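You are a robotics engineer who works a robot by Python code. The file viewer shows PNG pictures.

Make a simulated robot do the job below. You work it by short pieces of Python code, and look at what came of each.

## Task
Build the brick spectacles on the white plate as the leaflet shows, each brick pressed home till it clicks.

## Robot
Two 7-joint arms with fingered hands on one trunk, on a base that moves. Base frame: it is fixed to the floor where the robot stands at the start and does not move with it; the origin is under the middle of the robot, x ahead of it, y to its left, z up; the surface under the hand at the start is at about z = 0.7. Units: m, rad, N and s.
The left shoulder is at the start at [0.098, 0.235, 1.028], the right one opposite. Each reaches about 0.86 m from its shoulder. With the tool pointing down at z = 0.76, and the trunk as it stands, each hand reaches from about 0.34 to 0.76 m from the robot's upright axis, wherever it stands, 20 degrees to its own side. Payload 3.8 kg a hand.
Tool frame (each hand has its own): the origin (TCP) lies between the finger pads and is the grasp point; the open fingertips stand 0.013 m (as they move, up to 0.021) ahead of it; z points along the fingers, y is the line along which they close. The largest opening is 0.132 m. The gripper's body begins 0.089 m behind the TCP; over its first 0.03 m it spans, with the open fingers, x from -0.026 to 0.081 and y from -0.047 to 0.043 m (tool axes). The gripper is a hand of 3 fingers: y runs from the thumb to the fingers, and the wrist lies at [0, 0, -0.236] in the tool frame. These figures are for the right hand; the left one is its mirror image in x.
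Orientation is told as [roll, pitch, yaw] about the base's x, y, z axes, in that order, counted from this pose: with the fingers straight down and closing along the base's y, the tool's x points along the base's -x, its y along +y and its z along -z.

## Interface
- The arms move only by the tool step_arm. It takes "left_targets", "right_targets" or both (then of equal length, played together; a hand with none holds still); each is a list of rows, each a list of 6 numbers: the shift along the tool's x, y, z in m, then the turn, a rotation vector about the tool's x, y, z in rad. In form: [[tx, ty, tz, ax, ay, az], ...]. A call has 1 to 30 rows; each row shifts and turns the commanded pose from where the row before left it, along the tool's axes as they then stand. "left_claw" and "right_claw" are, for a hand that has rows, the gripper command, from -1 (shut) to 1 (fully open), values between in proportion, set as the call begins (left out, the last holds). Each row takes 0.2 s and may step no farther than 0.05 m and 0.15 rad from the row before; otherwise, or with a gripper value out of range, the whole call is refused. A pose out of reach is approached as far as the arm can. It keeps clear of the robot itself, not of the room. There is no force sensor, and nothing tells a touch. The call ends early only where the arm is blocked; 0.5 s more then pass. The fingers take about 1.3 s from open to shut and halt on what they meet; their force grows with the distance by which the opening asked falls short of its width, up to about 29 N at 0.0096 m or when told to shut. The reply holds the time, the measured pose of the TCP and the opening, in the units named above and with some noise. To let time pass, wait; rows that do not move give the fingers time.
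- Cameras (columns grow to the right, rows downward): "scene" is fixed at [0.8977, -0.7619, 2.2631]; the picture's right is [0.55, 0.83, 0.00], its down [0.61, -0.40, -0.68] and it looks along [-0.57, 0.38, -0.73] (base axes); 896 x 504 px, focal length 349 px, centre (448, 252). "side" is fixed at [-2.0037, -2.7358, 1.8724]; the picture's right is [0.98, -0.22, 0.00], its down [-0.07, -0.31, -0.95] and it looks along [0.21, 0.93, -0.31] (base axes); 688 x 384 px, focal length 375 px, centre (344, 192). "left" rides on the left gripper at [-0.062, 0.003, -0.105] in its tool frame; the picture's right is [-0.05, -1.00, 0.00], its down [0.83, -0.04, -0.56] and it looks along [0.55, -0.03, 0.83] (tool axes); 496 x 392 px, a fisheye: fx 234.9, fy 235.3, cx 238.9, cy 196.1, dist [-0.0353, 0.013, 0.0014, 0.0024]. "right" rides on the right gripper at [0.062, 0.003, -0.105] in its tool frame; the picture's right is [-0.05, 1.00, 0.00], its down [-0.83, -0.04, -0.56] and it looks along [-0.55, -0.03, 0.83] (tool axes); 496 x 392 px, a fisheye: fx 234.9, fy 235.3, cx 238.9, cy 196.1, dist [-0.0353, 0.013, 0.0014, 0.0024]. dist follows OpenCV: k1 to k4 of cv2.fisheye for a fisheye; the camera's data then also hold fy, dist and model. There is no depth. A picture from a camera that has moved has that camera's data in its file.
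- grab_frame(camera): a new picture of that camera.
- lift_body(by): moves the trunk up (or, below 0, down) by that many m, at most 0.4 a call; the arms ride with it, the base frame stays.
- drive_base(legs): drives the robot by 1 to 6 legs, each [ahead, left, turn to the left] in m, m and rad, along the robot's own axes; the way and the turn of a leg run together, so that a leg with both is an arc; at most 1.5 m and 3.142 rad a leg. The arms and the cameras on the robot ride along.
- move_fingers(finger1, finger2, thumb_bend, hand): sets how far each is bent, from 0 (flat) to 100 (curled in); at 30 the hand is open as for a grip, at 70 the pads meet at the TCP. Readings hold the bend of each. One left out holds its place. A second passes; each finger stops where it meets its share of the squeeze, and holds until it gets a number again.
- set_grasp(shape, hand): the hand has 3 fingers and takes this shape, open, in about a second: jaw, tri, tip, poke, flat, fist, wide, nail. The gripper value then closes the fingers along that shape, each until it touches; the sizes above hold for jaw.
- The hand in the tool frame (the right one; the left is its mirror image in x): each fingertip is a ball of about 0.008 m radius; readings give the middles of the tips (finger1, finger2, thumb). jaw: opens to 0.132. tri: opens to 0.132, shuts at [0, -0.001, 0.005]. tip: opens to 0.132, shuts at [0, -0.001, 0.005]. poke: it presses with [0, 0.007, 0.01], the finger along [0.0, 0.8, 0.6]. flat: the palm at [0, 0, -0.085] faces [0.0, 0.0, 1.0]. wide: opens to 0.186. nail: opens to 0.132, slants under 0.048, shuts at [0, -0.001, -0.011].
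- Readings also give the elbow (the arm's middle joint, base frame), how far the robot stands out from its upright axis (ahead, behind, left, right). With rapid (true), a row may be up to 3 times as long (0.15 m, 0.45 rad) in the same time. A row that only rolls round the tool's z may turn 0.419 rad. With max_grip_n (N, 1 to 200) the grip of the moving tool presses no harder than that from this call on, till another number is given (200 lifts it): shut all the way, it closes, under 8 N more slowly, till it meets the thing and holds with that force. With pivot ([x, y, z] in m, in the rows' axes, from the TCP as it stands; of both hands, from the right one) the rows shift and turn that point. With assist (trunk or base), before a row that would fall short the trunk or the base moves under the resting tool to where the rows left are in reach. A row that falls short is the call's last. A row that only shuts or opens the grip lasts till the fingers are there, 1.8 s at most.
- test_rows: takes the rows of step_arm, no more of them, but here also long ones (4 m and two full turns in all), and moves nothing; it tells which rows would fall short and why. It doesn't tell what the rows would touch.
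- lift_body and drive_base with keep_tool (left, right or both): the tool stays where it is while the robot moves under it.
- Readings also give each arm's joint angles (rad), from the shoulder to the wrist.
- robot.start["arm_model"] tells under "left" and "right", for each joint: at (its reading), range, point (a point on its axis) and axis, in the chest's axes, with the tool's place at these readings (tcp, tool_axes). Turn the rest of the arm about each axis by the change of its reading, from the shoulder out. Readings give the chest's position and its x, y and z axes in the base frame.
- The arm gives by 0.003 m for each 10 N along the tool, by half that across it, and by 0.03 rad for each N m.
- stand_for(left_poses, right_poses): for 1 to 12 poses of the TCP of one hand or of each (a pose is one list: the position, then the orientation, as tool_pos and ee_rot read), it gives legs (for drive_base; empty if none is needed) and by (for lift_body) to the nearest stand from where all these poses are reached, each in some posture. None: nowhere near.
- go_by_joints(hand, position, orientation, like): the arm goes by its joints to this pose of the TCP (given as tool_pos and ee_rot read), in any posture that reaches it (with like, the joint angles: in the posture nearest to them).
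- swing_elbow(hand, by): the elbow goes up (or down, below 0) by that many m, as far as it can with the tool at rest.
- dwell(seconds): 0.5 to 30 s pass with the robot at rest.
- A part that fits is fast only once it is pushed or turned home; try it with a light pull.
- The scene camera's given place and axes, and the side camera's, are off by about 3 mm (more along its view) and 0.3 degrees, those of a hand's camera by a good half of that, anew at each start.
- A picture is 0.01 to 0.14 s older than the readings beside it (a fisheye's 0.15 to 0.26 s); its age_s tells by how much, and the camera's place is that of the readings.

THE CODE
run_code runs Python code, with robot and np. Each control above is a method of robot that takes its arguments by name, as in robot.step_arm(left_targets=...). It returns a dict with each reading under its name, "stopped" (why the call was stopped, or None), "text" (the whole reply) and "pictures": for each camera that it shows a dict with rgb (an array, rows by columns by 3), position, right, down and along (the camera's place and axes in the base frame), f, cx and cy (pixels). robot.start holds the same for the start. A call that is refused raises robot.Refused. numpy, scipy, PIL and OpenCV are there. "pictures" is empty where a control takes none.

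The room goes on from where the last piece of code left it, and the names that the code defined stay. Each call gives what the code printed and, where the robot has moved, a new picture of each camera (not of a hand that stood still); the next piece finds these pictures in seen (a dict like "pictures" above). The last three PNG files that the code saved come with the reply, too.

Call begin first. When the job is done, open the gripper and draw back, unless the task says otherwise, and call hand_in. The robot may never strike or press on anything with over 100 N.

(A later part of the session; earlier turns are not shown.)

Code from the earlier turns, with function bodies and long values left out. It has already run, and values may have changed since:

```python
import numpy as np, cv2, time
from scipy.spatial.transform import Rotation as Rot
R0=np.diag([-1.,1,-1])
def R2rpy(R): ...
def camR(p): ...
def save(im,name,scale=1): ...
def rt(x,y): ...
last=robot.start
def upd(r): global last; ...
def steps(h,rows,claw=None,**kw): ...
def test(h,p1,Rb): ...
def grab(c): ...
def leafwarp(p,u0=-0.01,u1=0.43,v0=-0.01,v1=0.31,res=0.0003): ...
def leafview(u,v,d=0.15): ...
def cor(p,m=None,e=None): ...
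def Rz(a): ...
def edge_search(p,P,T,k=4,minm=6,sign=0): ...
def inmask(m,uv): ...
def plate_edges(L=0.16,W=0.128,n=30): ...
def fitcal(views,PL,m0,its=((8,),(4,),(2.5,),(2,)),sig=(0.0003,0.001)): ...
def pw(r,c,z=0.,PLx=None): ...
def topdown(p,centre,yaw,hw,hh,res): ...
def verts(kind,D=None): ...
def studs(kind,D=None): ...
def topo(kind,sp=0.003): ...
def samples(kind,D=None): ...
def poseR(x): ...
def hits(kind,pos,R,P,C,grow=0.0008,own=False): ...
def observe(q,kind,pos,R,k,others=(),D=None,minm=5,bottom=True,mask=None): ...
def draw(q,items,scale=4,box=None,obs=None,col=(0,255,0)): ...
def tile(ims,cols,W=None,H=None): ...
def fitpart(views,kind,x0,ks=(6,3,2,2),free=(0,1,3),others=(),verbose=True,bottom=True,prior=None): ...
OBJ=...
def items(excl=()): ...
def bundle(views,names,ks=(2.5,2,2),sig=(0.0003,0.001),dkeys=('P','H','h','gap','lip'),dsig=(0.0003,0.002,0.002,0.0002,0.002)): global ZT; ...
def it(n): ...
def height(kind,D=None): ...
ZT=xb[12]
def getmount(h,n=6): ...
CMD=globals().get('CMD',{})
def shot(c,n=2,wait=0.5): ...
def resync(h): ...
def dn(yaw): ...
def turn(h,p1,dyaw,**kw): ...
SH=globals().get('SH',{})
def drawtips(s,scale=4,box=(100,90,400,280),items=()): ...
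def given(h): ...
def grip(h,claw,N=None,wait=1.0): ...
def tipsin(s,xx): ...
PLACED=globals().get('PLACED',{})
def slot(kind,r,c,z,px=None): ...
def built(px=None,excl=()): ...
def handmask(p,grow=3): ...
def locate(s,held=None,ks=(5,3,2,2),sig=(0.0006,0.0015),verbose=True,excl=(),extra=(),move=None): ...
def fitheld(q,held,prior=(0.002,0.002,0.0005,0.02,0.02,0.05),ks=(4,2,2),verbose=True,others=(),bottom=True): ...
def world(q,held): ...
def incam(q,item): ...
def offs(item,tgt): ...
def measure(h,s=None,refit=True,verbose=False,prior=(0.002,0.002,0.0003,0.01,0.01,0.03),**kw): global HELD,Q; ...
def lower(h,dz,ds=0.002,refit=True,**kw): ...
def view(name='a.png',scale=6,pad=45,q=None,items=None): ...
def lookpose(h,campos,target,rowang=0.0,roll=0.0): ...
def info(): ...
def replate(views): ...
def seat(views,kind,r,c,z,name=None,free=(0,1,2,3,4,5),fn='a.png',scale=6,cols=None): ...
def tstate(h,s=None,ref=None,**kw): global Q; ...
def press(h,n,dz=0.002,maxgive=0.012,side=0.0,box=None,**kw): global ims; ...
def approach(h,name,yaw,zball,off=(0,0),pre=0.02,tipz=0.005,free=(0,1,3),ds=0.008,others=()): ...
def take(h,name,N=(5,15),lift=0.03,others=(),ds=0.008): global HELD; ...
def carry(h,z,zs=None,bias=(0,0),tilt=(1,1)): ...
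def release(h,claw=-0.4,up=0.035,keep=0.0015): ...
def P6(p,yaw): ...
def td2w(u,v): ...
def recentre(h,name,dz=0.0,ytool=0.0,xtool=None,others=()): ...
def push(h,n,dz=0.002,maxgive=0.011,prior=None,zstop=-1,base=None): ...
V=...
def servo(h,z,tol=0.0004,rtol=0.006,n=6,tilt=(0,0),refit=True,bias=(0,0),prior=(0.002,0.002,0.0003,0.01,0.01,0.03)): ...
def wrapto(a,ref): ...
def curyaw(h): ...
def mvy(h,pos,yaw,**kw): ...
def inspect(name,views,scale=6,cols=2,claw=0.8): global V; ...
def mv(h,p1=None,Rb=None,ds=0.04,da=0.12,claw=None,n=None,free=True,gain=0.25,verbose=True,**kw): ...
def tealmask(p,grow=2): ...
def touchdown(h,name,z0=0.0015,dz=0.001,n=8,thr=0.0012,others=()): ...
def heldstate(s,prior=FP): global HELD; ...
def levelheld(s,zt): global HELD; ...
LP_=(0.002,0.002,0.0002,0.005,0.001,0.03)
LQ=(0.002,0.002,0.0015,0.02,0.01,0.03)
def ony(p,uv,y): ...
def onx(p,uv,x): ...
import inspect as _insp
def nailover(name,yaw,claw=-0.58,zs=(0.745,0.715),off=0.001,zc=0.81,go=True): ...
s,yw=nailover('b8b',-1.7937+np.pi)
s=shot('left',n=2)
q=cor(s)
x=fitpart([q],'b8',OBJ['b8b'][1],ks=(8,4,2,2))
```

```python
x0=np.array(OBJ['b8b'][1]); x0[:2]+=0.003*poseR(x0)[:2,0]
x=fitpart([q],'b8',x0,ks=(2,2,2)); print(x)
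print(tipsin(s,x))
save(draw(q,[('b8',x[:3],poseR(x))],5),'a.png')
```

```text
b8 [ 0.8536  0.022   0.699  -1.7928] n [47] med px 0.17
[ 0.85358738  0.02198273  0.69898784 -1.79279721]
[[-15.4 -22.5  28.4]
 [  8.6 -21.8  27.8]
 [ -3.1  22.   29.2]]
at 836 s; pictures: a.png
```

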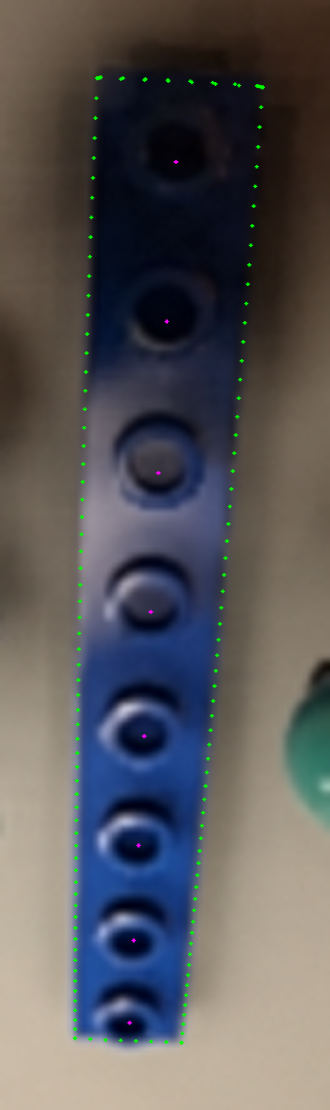

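```python
OBJ['b8b'][1]=x
R=dn(x[3]+np.pi)
p=np.r_[x[:2],ZT+0.006]+R[:,1]*0.0005
s=mv('left',p,R,ds=0.008)
x1=fitpart([s],'b8',x,ks=(2,2,2)); print(tipsin(s,x1))
s=touchdown('left','b8b')
x1=fitpart([s],'b8',x,ks=(2,2,2)); print(tipsin(s,x1))
```

```text
left at [0.8532 0.0226 0.7052] yaw 1.347 err mm [0.1 0.6 0.2] mrad [-0.  1. -2.] w 0.0285
b8 [ 0.8535  0.0233  0.699  -1.7942] n [45] med px 0.1
[[-11.2 -21.9  17.3]
 [ 12.8 -21.1  16.7]
 [  1.1  22.6  18. ]]
tcp over table 1.3 give -0.2 tips z [-11.  -10.4 -11.8] y [ 21.8  21.  -22.7]
tcp over table 0.4 give -0.1 tips z [-11.  -10.4 -11.8] y [ 21.8  21.  -22.7]
tcp over table -1.1 give -0.6 tips z [-11.  -10.4 -11.8] y [ 21.8  21.  -22.7]
tcp over table -1.6 give -0.1 tips z [-11.  -10.4 -11.8] y [ 21.8  21.  -22.7]
tcp over table -2.0 give 0.5 tips z [-11.  -10.9 -11.8] y [ 20.9  20.9 -22.7]
tcp over table -2.5 give 1.0 tips z [-11.6 -10.8 -11.8] y [ 22.2  22.3 -22.7]
tcp over table -1.8 give 2.7 tips z [-11.6 -10.8 -11.8] y [ 22.2  22.3 -22.7]
b8 [ 0.8542  0.0228  0.699  -1.7927] n [43] med px 0.13
[[-10.6 -21.4   9.4]
 [ 13.5 -21.5   8.6]
 [  1.9  23.5   9.7]]
at 845 s; pictures: scene, left, side
```

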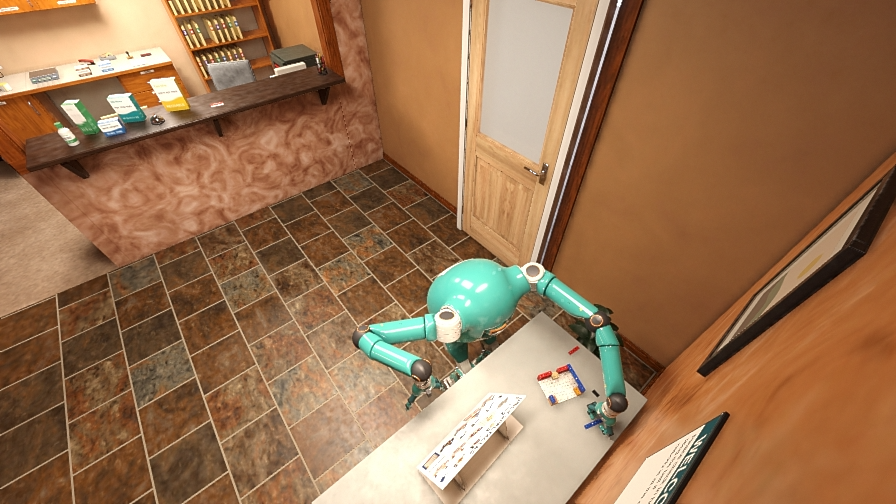

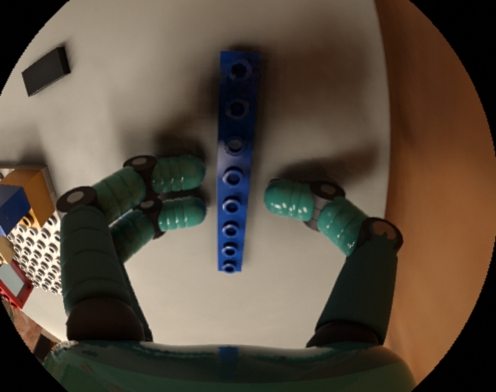

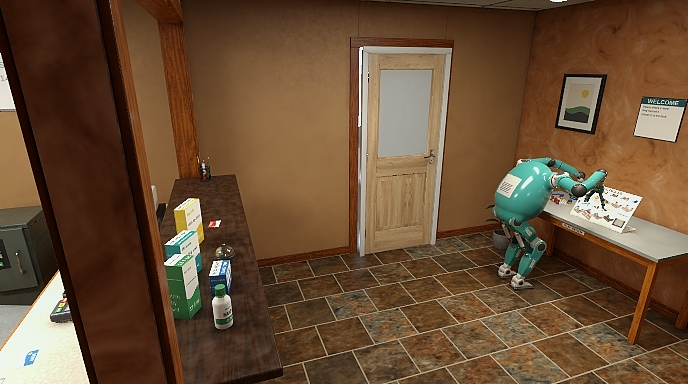

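```python
s=mv('left',CMD['left'][0]+[0,0,0.001],free=False,verbose=False)
grip('left',-1,5,1.0)
s=shot('left'); q=cor(s)
x1=fitpart([s],'b8',x1,ks=(3,2,2),free=(0,1,2,3,4,5) if len(x1)>4 else (0,1,2,3)); print(tipsin(s,x1))
HELD=incam(q,('b8',x1[:3],poseR(x1)))
ims=[draw(q,[world(q,HELD)],4)]
s=mv('left',CMD['left'][0]+[0,0,0.014],ds=0.005,free=False)
levelheld(s,0.0022); q=heldstate(s,LP_); ims.append(draw(q,[world(q,HELD)],4))
save(tile(ims,2),'a.png')
```

```text
w 0.0106 [[-0.011, 0.0121, -0.0118], [0.0115, 0.0128, -0.0109], [0.0, -0.0159, -0.0127]] [73.0, 73.0, 55.0]
b8 [ 0.8541  0.0232  0.6997 -1.7996] n [11] med px 0.1
[[ -9.3 -11.3   8.7]
 [ 13.2 -11.8   7.8]
 [  1.6  16.8   9.6]]
left at [0.8544 0.0211 0.7082] yaw 1.348 err mm [ 1.3 -1.1 -1.3] mrad [-1.  1. -1.] w 0.0091
 held change [ -0.3   0.5  -0.    0.    0.  -16. ] n 11 cost/n 0.177
in tool [-1.8  1.6  2.3] rot [-2.000e+00 -2.000e+00 -3.119e+03] w 0.0091 [[-11.6, 11.2, -10.6], [11.6, 11.1, -10.5], [0.0, -15.9, -12.7]]
at 850 s; pictures: scene, left, side, a.png
```

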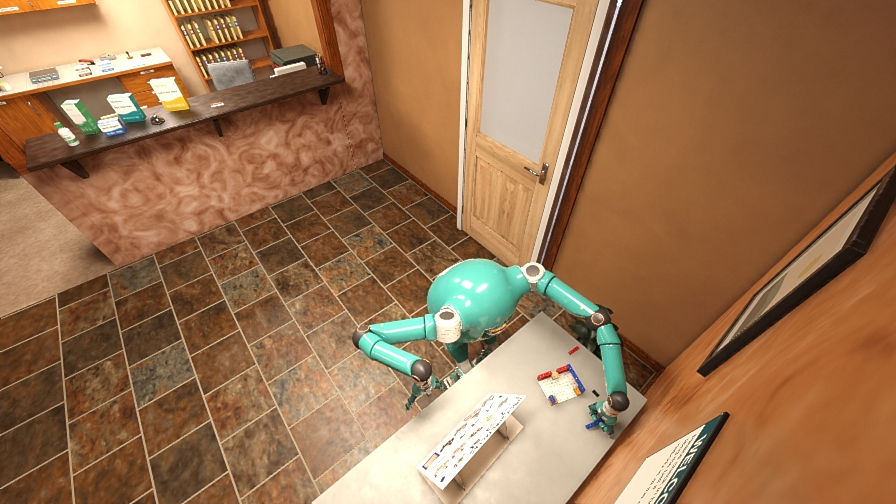

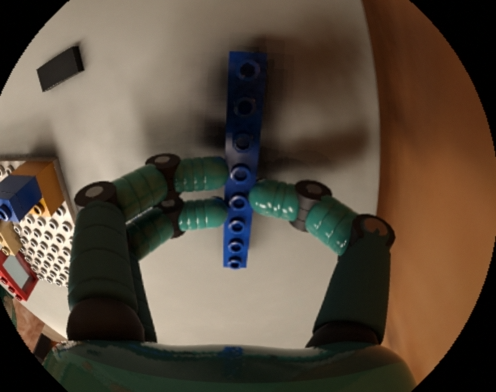

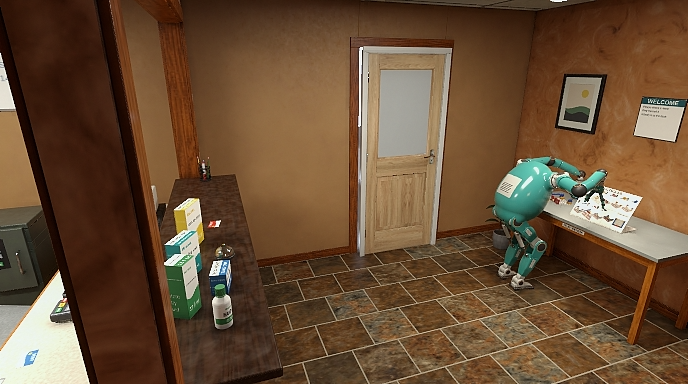

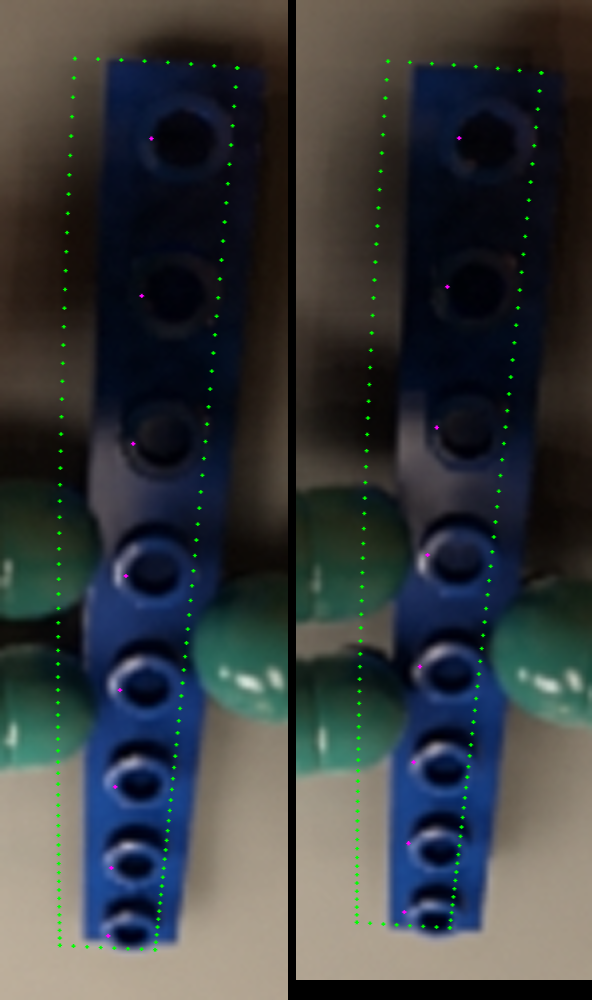

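```python
def setheld(s,kind,pl,a):
    global HELD
    q=cor(s); HELD=incam(q,(kind,s['tp']+s['tR']@np.array(pl),s['tR']@R0@Rz(a)))
setheld(s,'b8',[-0.0018,-0.0024,0.0022],0.0)
q=heldstate(s,LP_); q=heldstate(s,LP_); ims=[draw(q,[world(q,HELD)],5)]
H0=HELD
q=heldstate(s,(0.002,0.002,0.002,0.005,0.03,0.03));q=heldstate(s,(0.002,0.002,0.002,0.005,0.03,0.03)); ims.append(draw(q,[world(q,HELD)],5))
save(tile(ims,2),'a.png')
```

```text
held change [-0.1 -0.1 -0.  -0.   0.1  0.4] n 32 cost/n 0.085
in tool [-1.7 -2.3  2.1] rot [-1.  1. -0.] w 0.0091 [[-11.6, 11.2, -10.6], [11.6, 11.1, -10.5], [0.0, -15.9, -12.7]]
 held change [-0.   0.  -0.  -0.   0.1 -0. ] n 32 cost/n 0.083
in tool [-1.7 -2.3  2.1] rot [-1.  1. -0.] w 0.0091 [[-11.6, 11.2, -10.6], [11.6, 11.1, -10.5], [0.0, -15.9, -12.7]]
 held change [ 0.1 -0.  -0.   0.1 11.7  0.2] n 32 cost/n 0.063
in tool [-1.7 -2.2  2.1] rot [-1. 13. -0.] w 0.0091 [[-11.6, 11.2, -10.6], [11.6, 11.1, -10.5], [0.0, -15.9, -12.7]]
 held change [ 0.2 -0.   0.3  0.1  6.6  0.3] n 34 cost/n 0.072
in tool [-1.7 -2.2  2.4] rot [-1. 20. -1.] w 0.0091 [[-11.6, 11.2, -10.6], [11.6, 11.1, -10.5], [0.0, -15.9, -12.7]]
at 850 s; pictures: a.png
```

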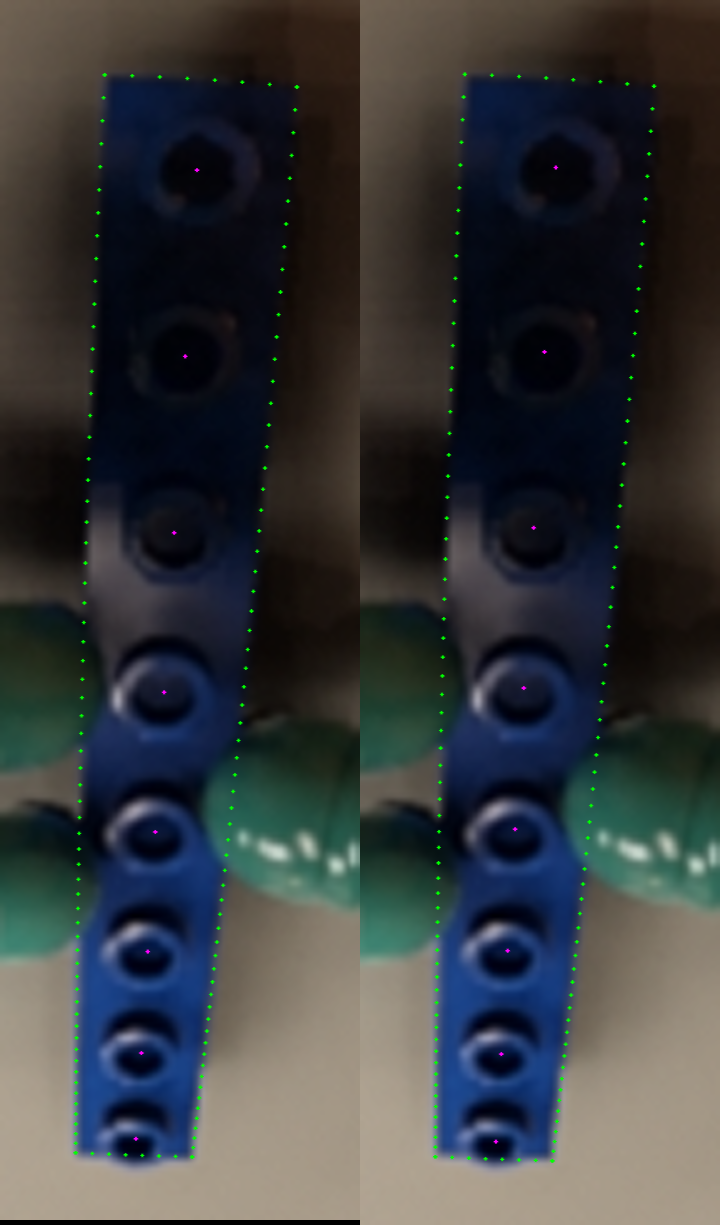

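```python
HELD=H0
yawP=OBJ['plate'][1][3]
TG=slot('b8',3.5,9,0.0384); print(TG[1])
s=mv('left',[0.85,0.021,0.73],ds=0.008,free=False,verbose=False)
s=mv('left',[0.80,0.0,0.778],ds=0.015,verbose=False)
q=heldstate(s,LP_)
s=mv('left',[0.72,-0.05,0.778],dn(yawP),ds=0.02,da=0.08)
q=heldstate(s,LP_)
p1,R1=carry('left',0.02,zs=yawP,tilt=(0,0)); print(p1,R2rpy(R1))
s=mv('left',np.r_[p1[:2],0.778],R1,ds=0.02)
s=mv('left',p1,R1,ds=0.008)
d,rv=measure('left',s,prior=LP_)
view(scale=4)
print(last['left_joint angles'])
```

```text
[ 0.63857082 -0.07026803  0.74398784]
 held change [-0.   1.1 -0.   0.1  0.  -5.8] n 46 cost/n 0.022
in tool [-1.8 -3.5  2.1] rot [-1.  0.  5.] w 0.0073 [[-11.5, 9.7, -11.7], [11.5, 8.9, -10.8], [-0.2, -14.4, -13.6]]
left at [ 0.7204 -0.0512  0.7767] yaw -0.262 err mm [ 0.4 -1.2 -1.3] mrad [ 1.  0. -3.] w 0.0074
 held change [ 0.1  0.  -0.   0.   0.   1.8] n 46 cost/n 0.102
in tool [-1.8 -3.4  2.2] rot [-1.  1.  4.] w 0.0074 [[-11.5, 9.7, -11.7], [12.0, 9.2, -11.0], [-0.2, -14.4, -13.6]]
[ 0.63764967 -0.06654298  0.76623005] [ 0.          0.         -0.25530137]
left at [ 0.6376 -0.0666  0.7779] yaw -0.258 err mm [-0.  -0.1 -0.1] mrad [-0.  2. -3.] w 0.0074
left at [ 0.6385 -0.0672  0.7665] yaw -0.26 err mm [ 0.9 -0.7  0.3] mrad [ 0.  3. -4.] w 0.0074
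  off mm [ 0.59  0.62 20.59] mrad [-2.  3. -5.] | tool-cmd [ 1.   0.5 -0. ] e [ 0.1  1.2 -0.6 -0.5 -0.6  3.2] w 0.0074
[2.37, 0.899, -1.862, 1.976, -1.379, 1.105, -0.363]
at 861 s; pictures: scene, left, side, a.png
```

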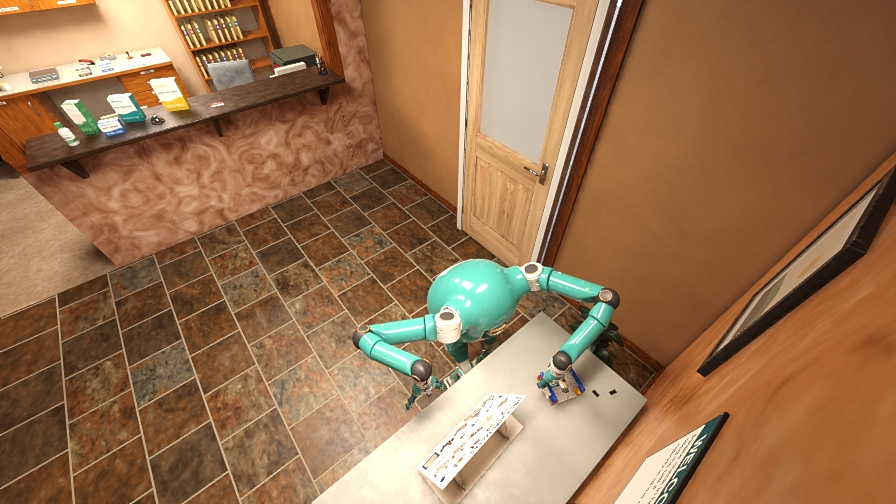

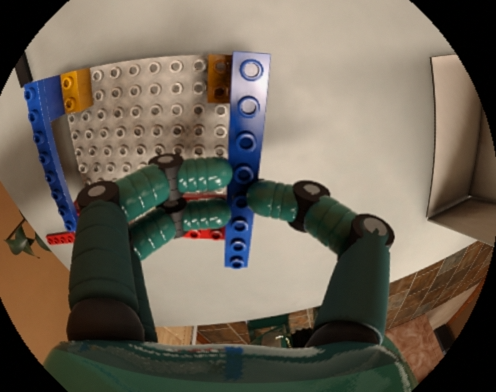

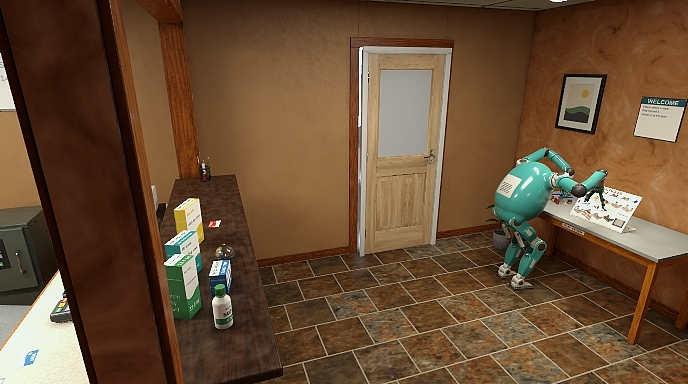

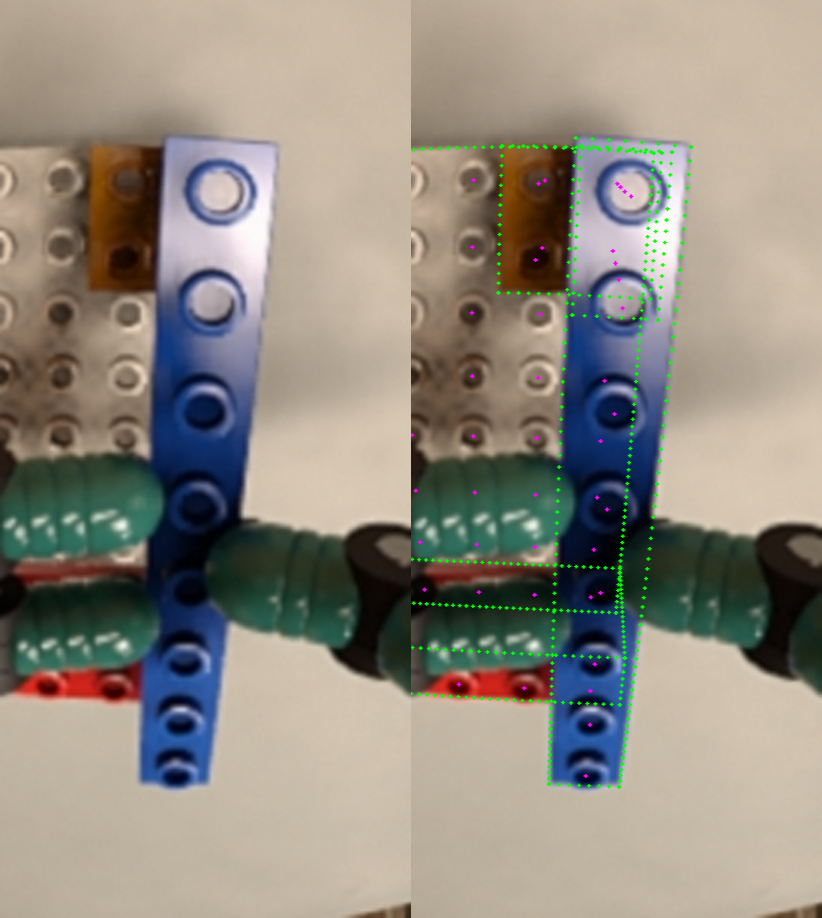

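```python
H0=HELD
for i in range(3):
    s=shot('left'); SH['left']=s
    HELD=H0
    q=heldstate(s,(0.002,0.002,0.003,0.005,0.03,0.03));q=heldstate(s,(0.002,0.002,0.003,0.005,0.03,0.03))
save(draw(q,[world(q,HELD)],6),'a.png')
```

```text
held change [ 0.6  0.   1.   0.2 14.2 -0.7] n 46 cost/n 0.092
in tool [-1.5 -3.3  2.5] rot [ 1. 18.  9.] w 0.0074 [[-11.5, 9.7, -11.7], [12.0, 9.2, -11.0], [-0.2, -14.4, -13.6]]
 held change [ 0.3 -0.   0.4  0.1  8.5  0.1] n 45 cost/n 0.074
in tool [-1.5 -3.4  3. ] rot [ 1. 26.  9.] w 0.0074 [[-11.5, 9.7, -11.7], [12.0, 9.2, -11.0], [-0.2, -14.4, -13.6]]
 held change [ 0.6  0.   1.   0.2 13.8 -0.7] n 46 cost/n 0.092
in tool [-1.5 -3.3  2.5] rot [ 1. 17.  9.] w 0.0074 [[-11.5, 9.7, -11.7], [12.0, 9.2, -11.0], [-0.2, -14.4, -13.6]]
 held change [ 0.2 -0.   0.3  0.1  7.4  0.1] n 46 cost/n 0.084
in tool [-1.5 -3.3  2.9] rot [ 1. 24.  9.] w 0.0074 [[-11.5, 9.7, -11.7], [12.0, 9.2, -11.0], [-0.2, -14.4, -13.6]]
 held change [ 0.6  0.   1.   0.2 13.8 -0.7] n 46 cost/n 0.091
in tool [-1.5 -3.3  2.5] rot [ 1. 17.  9.] w 0.0074 [[-11.5, 9.7, -11.7], [12.0, 9.2, -11.0], [-0.2, -14.4, -13.6]]
 held change [ 0.2 -0.   0.3  0.1  7.4  0.1] n 46 cost/n 0.083
in tool [-1.5 -3.3  2.9] rot [ 1. 24.  9.] w 0.0074 [[-11.5, 9.7, -11.7], [12.0, 9.2, -11.0], [-0.2, -14.4, -13.6]]
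at 863 s; pictures: scene, side, a.png
```

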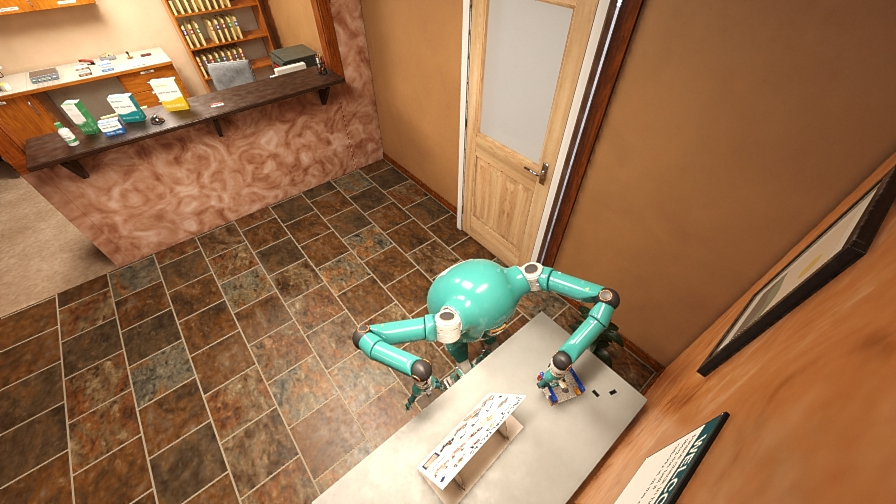

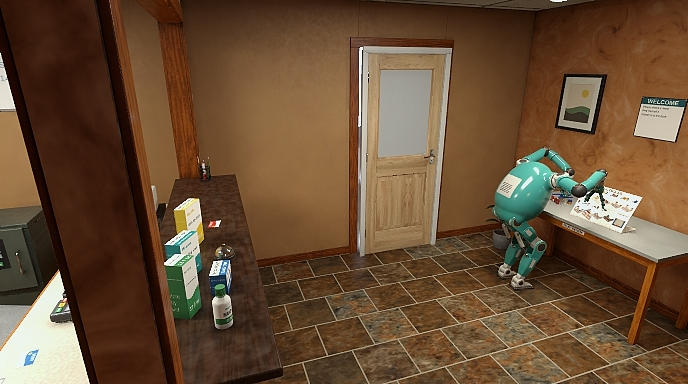

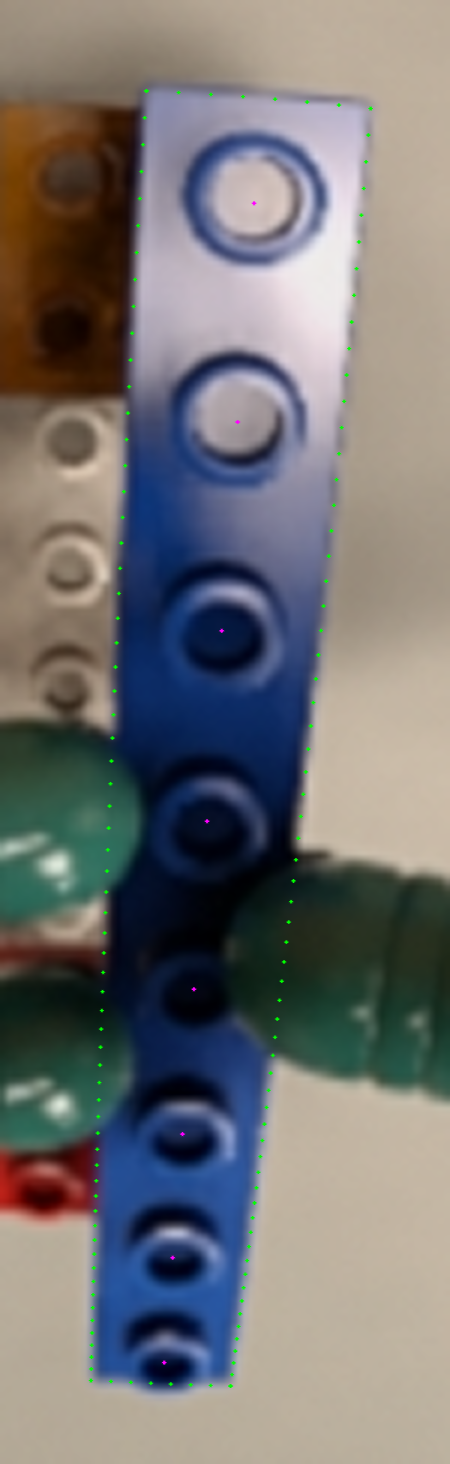

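```python
HELD=H0; levelheld(s,0.0024); q=heldstate(s,LP_)
d,rv=servo('left',0.012,tol=0.0005,prior=LP_)
d,rv=servo('left',0.0078,tol=0.0005,prior=LP_)
view(scale=4)
```

```text
held change [-0.1  0.1 -0.   0.   0.1 -0.2] n 46 cost/n 0.101
in tool [-1.6 -3.3  2.3] rot [1. 3. 8.] w 0.0074 [[-11.5, 9.7, -11.7], [12.0, 9.2, -11.0], [-0.2, -14.4, -13.6]]
  off mm [ 0.48  0.61 19.75] mrad [-1.  3. -5.] | tool-cmd [1.  0.6 0.1] e [ 0.   1.3 -0.6 -0.5 -0.6  3.1] w 0.0074
  off mm [-0.51  1.08 10.74] mrad [-0.  4.  4.] | tool-cmd [ 0.6  1.7 -1.2] e [ 0.4 -0.   0.2 -0.2 -0.6  2. ] w 0.0074
  off mm [-0.36 -0.1  12.39] mrad [1. 3. 3.] | tool-cmd [ 0.3  1.1 -0.8] e [ 0.4  1.   0.1 -0.6 -0.3  0.5] w 0.0074
  off mm [-0.41 -0.08 12.34] mrad [1. 3. 3.] | tool-cmd [ 0.3  1.1 -0.9] e [ 0.3  1.   0.2 -0.6 -0.5  0.4] w 0.0074
  off mm [ 0.01 -0.01  7.92] mrad [-0.  2.  3.] | tool-cmd [ 0.4  1.1 -0.8] e [ 1.1  1.6 -0.2 -0.8 -0.5 -1.1] w 0.0074
at 867 s; pictures: scene, left, side, a.png
```

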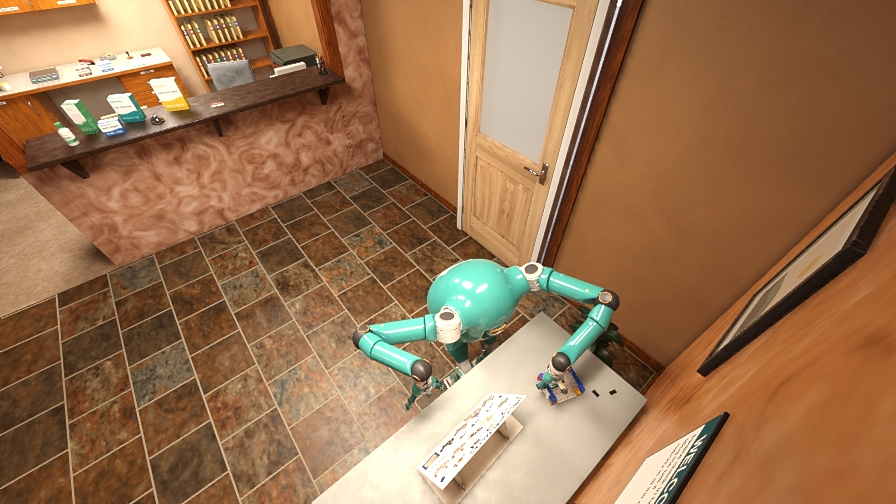

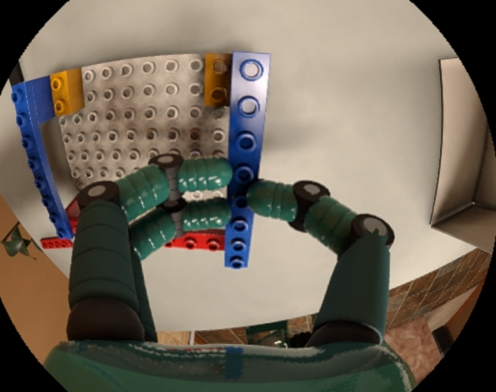

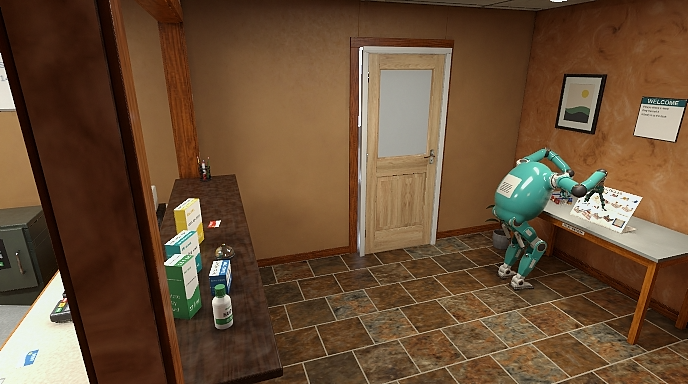

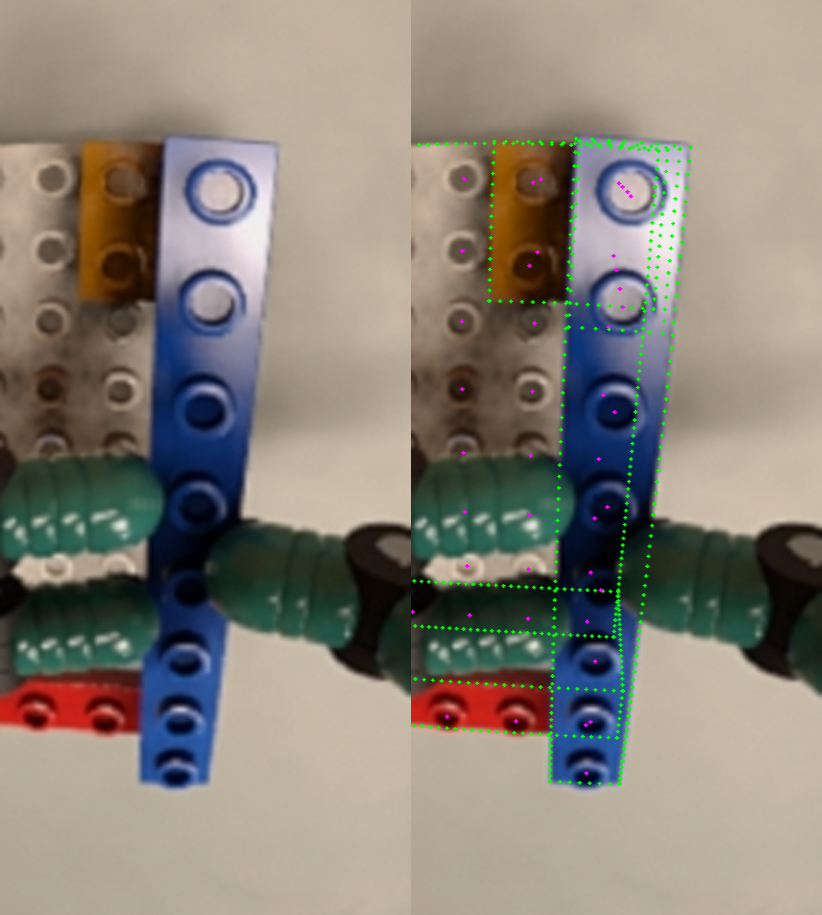

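```python
g0=Q['tp']-CMD['left'][0]
for i in range(9):
    d,rv=lower('left',0.0015,prior=LQ); g=Q['tp']-CMD['left'][0]
    if g[2]-g0[2]>0.0035: break
    if np.abs(d[:2]).max()>0.0015: print('off'); break
view(scale=4)
```

```text
off mm [-0.04  0.1   6.89] mrad [3. 7. 3.] | tool-cmd [ 0.4  1.2 -0.4] e [ 1.4  1.8  0.1 -0.7 -0.6  0.6] w 0.0074
  off mm [-0.06  0.06  5.67] mrad [ 5. 10.  2.] | tool-cmd [ 0.3  1.1 -0.1] e [ 1.6  0.9  0.9 -0.2 -0.2  0.7] w 0.0074
  off mm [-0.9   0.39  4.13] mrad [ 7. 13.  3.] | tool-cmd [-0.4  1.7  0. ] e [ 0.1  1.8 -0.1 -0.4 -0.2  0.6] w 0.0074
  off mm [-0.29  0.    2.23] mrad [ 6. 15.  0.] | tool-cmd [ 0.1  1.2 -0. ] e [-0.5  0.1  0.4 -0.4 -0.2  1.1] w 0.0076
  off mm [-0.36  0.04  1.88] mrad [ 7. 17.  0.] | tool-cmd [0.  1.2 1.2] e [-0.5  0.1  0.3 -0.4 -0.4  0.8] w 0.0077
  off mm [-0.41  0.04  1.2 ] mrad [ 9. 18.  0.] | tool-cmd [-0.   1.2  1.9] e [ 0.5  2.4  1.6  0.6 -0.  -3. ] w 0.008
  off mm [-0.42 -0.03  0.01] mrad [11. 15. -0.] | tool-cmd [-0.1  1.1  2.6] e [-0.5  0.8 -0.2 -0.9  0.1 -0.6] w 0.0086
  off mm [-0.29 -0.02 -0.85] mrad [10. 14. -0.] | tool-cmd [-0.   1.   3.3] e [-0.7  0.9 -0.5 -0.8 -0.6 -0.7] w 0.0086
at 875 s; pictures: scene, left, side, a.png
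```

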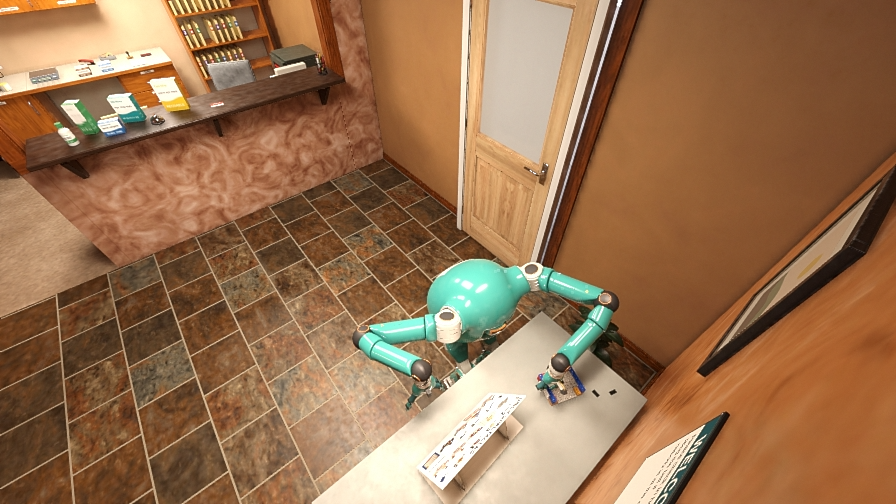

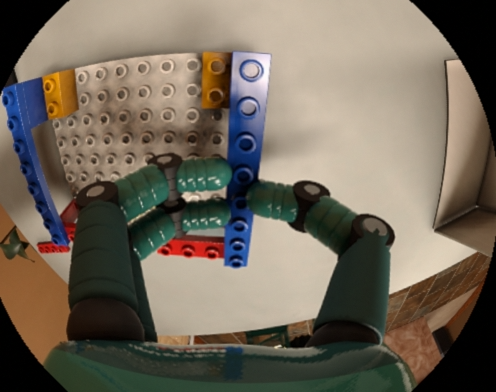

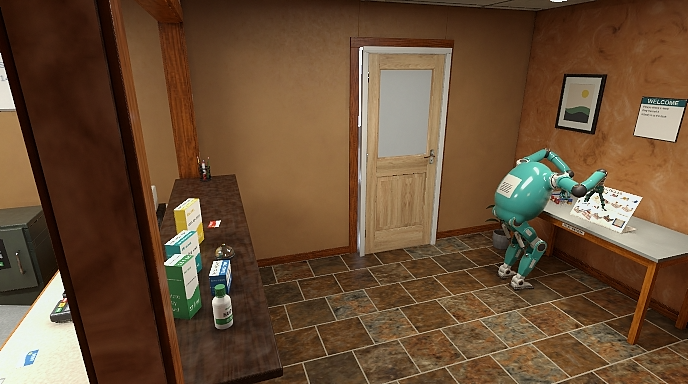

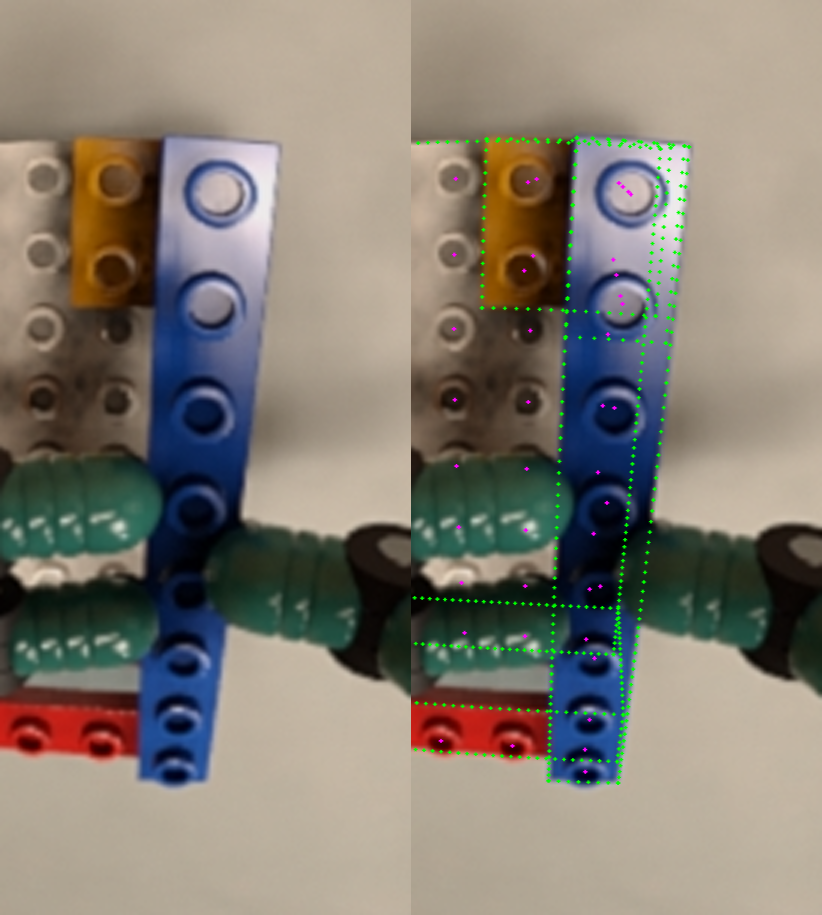

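```python
grip('left',-1,14,0.8)
d,rv=measure('left',shot('left'),prior=LQ)
for i in range(6):
    d,rv=lower('left',0.0015,prior=LQ); g=Q['tp']-CMD['left'][0]
    if g[2]-g0[2]>0.0078: break
    if np.abs(d[:2]).max()>0.0018: print('off'); break
view(scale=4)
```

```text
w 0.0079 [[-0.0115, 0.0097, -0.0112], [0.0123, 0.0102, -0.0108], [-0.0002, -0.0144, -0.0136]] [74.0, 74.0, 90.0]
  off mm [-0.28  0.04 -0.78] mrad [ 9. 12.  0.] | tool-cmd [-0.1  0.7  3.5] e [-0.7  1.  -0.6 -0.8 -0.4 -1. ] w 0.0079
  off mm [-0.3   0.05 -0.7 ] mrad [ 7. 10.  0.] | tool-cmd [-0.1  0.8  4.9] e [ 0.2  0.8 -0.7 -1.  -0.6 -1.9] w 0.008
  off mm [-0.33  0.05 -1.32] mrad [ 9. 15. -0.] | tool-cmd [-0.   0.7  5. ] e [ 0.5  1.8 -0.3 -0.5 -0.7 -0.9] w 0.0082
  off mm [-0.34  0.08 -1.29] mrad [ 8. 16. -1.] | tool-cmd [-0.   0.5  6.3] e [ 0.5  1.9 -0.3 -0.5 -0.8 -1. ] w 0.0082
  off mm [-0.35  0.06 -1.35] mrad [ 7. 16. -1.] | tool-cmd [-0.1  0.5  7.6] e [ 0.5  2.  -0.2 -0.5 -0.9 -1. ] w 0.0086
at 880 s; pictures: scene, side, a.png
```

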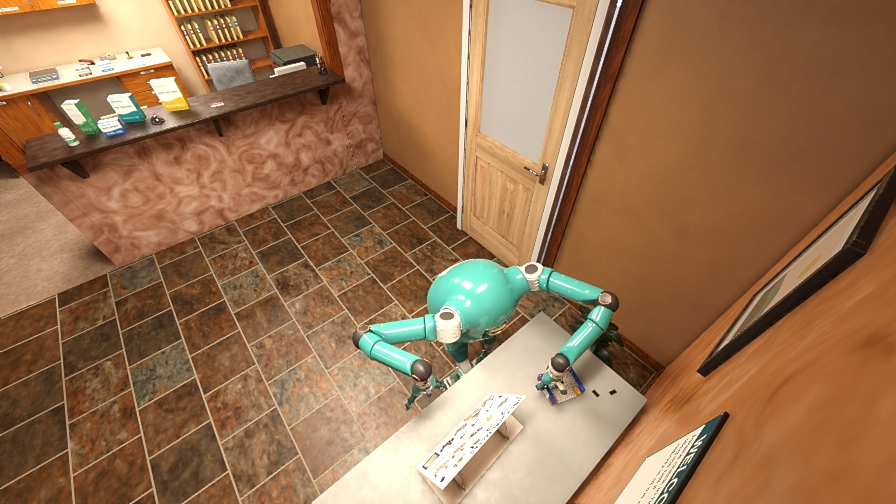

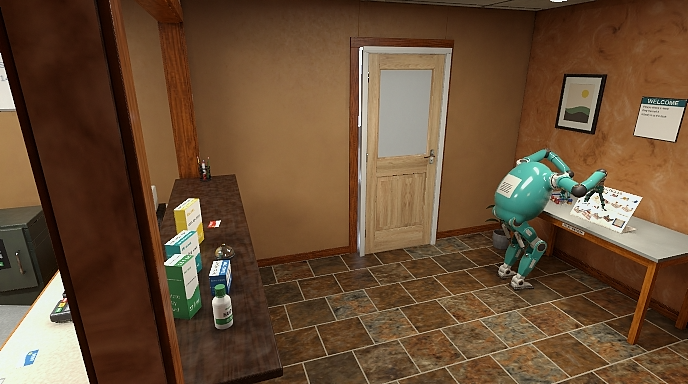

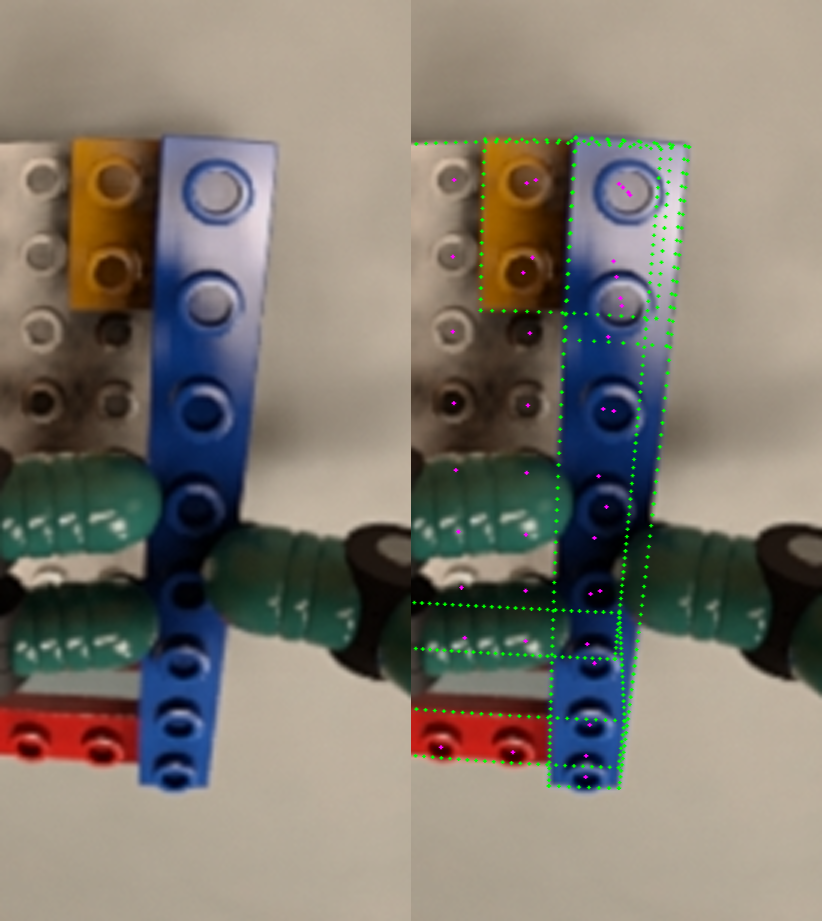

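```python
release('left',claw=-0.55,up=0.04)
PLACED['b8b']=('b8',3.5,9,0.0384); OBJ.pop('b8b')
s=mv('left',np.r_[CMD['left'][0][:2],0.805],verbose=False)
upd(robot.set_grasp(shape='jaw',hand='left'))
d=inspect('b8b',[(0.0,0.0,0.795,0.0),(0.0,0.03,0.795,1.57),(0.0,0.055,0.79,1.57),(0,-0.02,0.795,-1.4)],scale=5,claw=0.8)
```

```text
w 0.0312 [[-0.0116, 0.0224, -0.0111], [0.0121, 0.0227, -0.0112], [0.0003, -0.0245, -0.0128]] [66.0, 66.0, 49.0]
left at [ 0.638  -0.0668  0.7833] yaw -0.249 err mm [0.2 0.9 0.4] mrad [-1.  2.  2.] w 0.0301
w 0.1182 [[-0.0122, 0.0672, 0.005], [0.0124, 0.067, 0.006], [-0.0002, -0.0678, 0.0039]] [34.0, 34.0, 34.0]
[2.346, 0.878, -1.723, 1.96, -1.367, 1.222, -1.723]
plate moved mm/mrad [ 0.7 -0.8 -0.1 -0.1] scatter [0.6 0.5 0.3 7.1]
b8b seat off mm [ 3.14 -0.18  0.07] mrad [-21.  20. -31.]
at 902 s; pictures: scene, left, side, a.png
```

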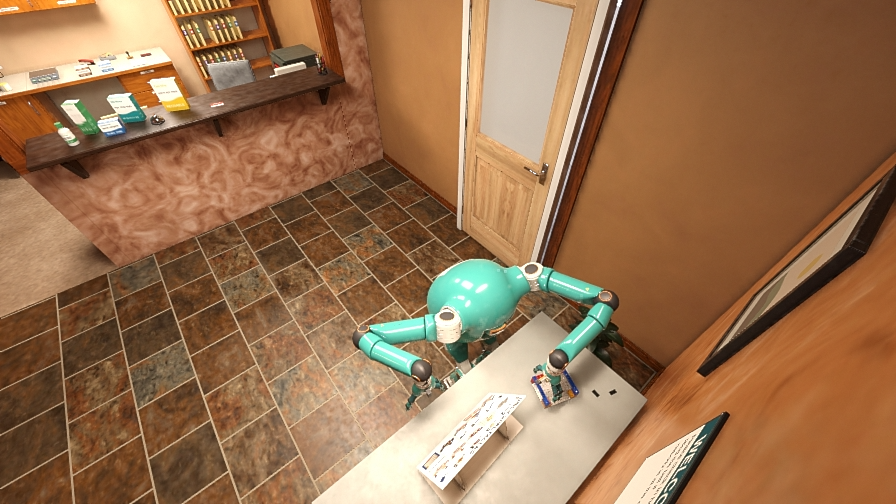

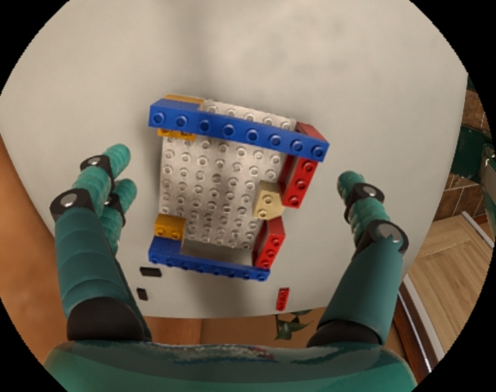

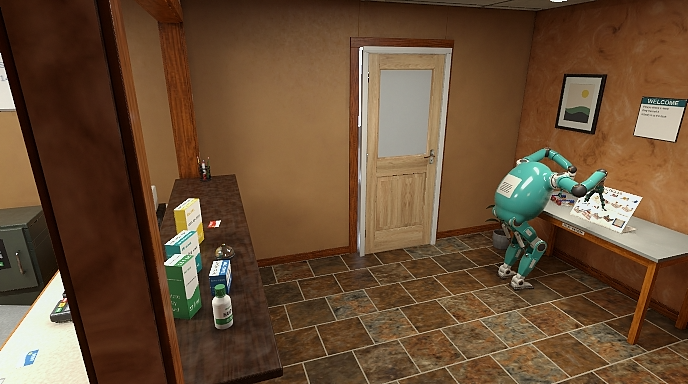

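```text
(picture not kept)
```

```python
from PIL import Image
def up(a,k=2): return np.array(Image.fromarray(np.uint8(np.clip(a,0,255))).resize((a.shape[1]*k,a.shape[0]*k),Image.BICUBIC))
print(s['tp'],s['tips'],s['width'])
save(tile([up(s['rgb'])]+[up(v['rgb']) for v in V[:3]],2),'a.png')
for v in V: print(v['tp'],R2rpy(v['tR']))
```

```text
[ 0.63776768 -0.06711891  0.80525771] [[-0.0116  0.0224 -0.0111]
 [ 0.0121  0.0227 -0.0112]
 [-0.0003 -0.0245 -0.0104]] 0.0296
[ 0.63789261 -0.07004623  0.79515761] [-0.00100847  0.00331175 -0.25886007]
[ 0.64677999 -0.04208223  0.7949749 ] [1.0264731e-03 3.0630360e-03 1.3098542e+00]
[ 0.65320001 -0.01679356  0.78969632] [0.00295874 0.00168965 1.30869051]
[ 0.63398466 -0.08876787  0.79545064] [ 3.93504493e-03  6.62453576e-04 -1.65643961e+00]
at 902 s; pictures: a.png
```

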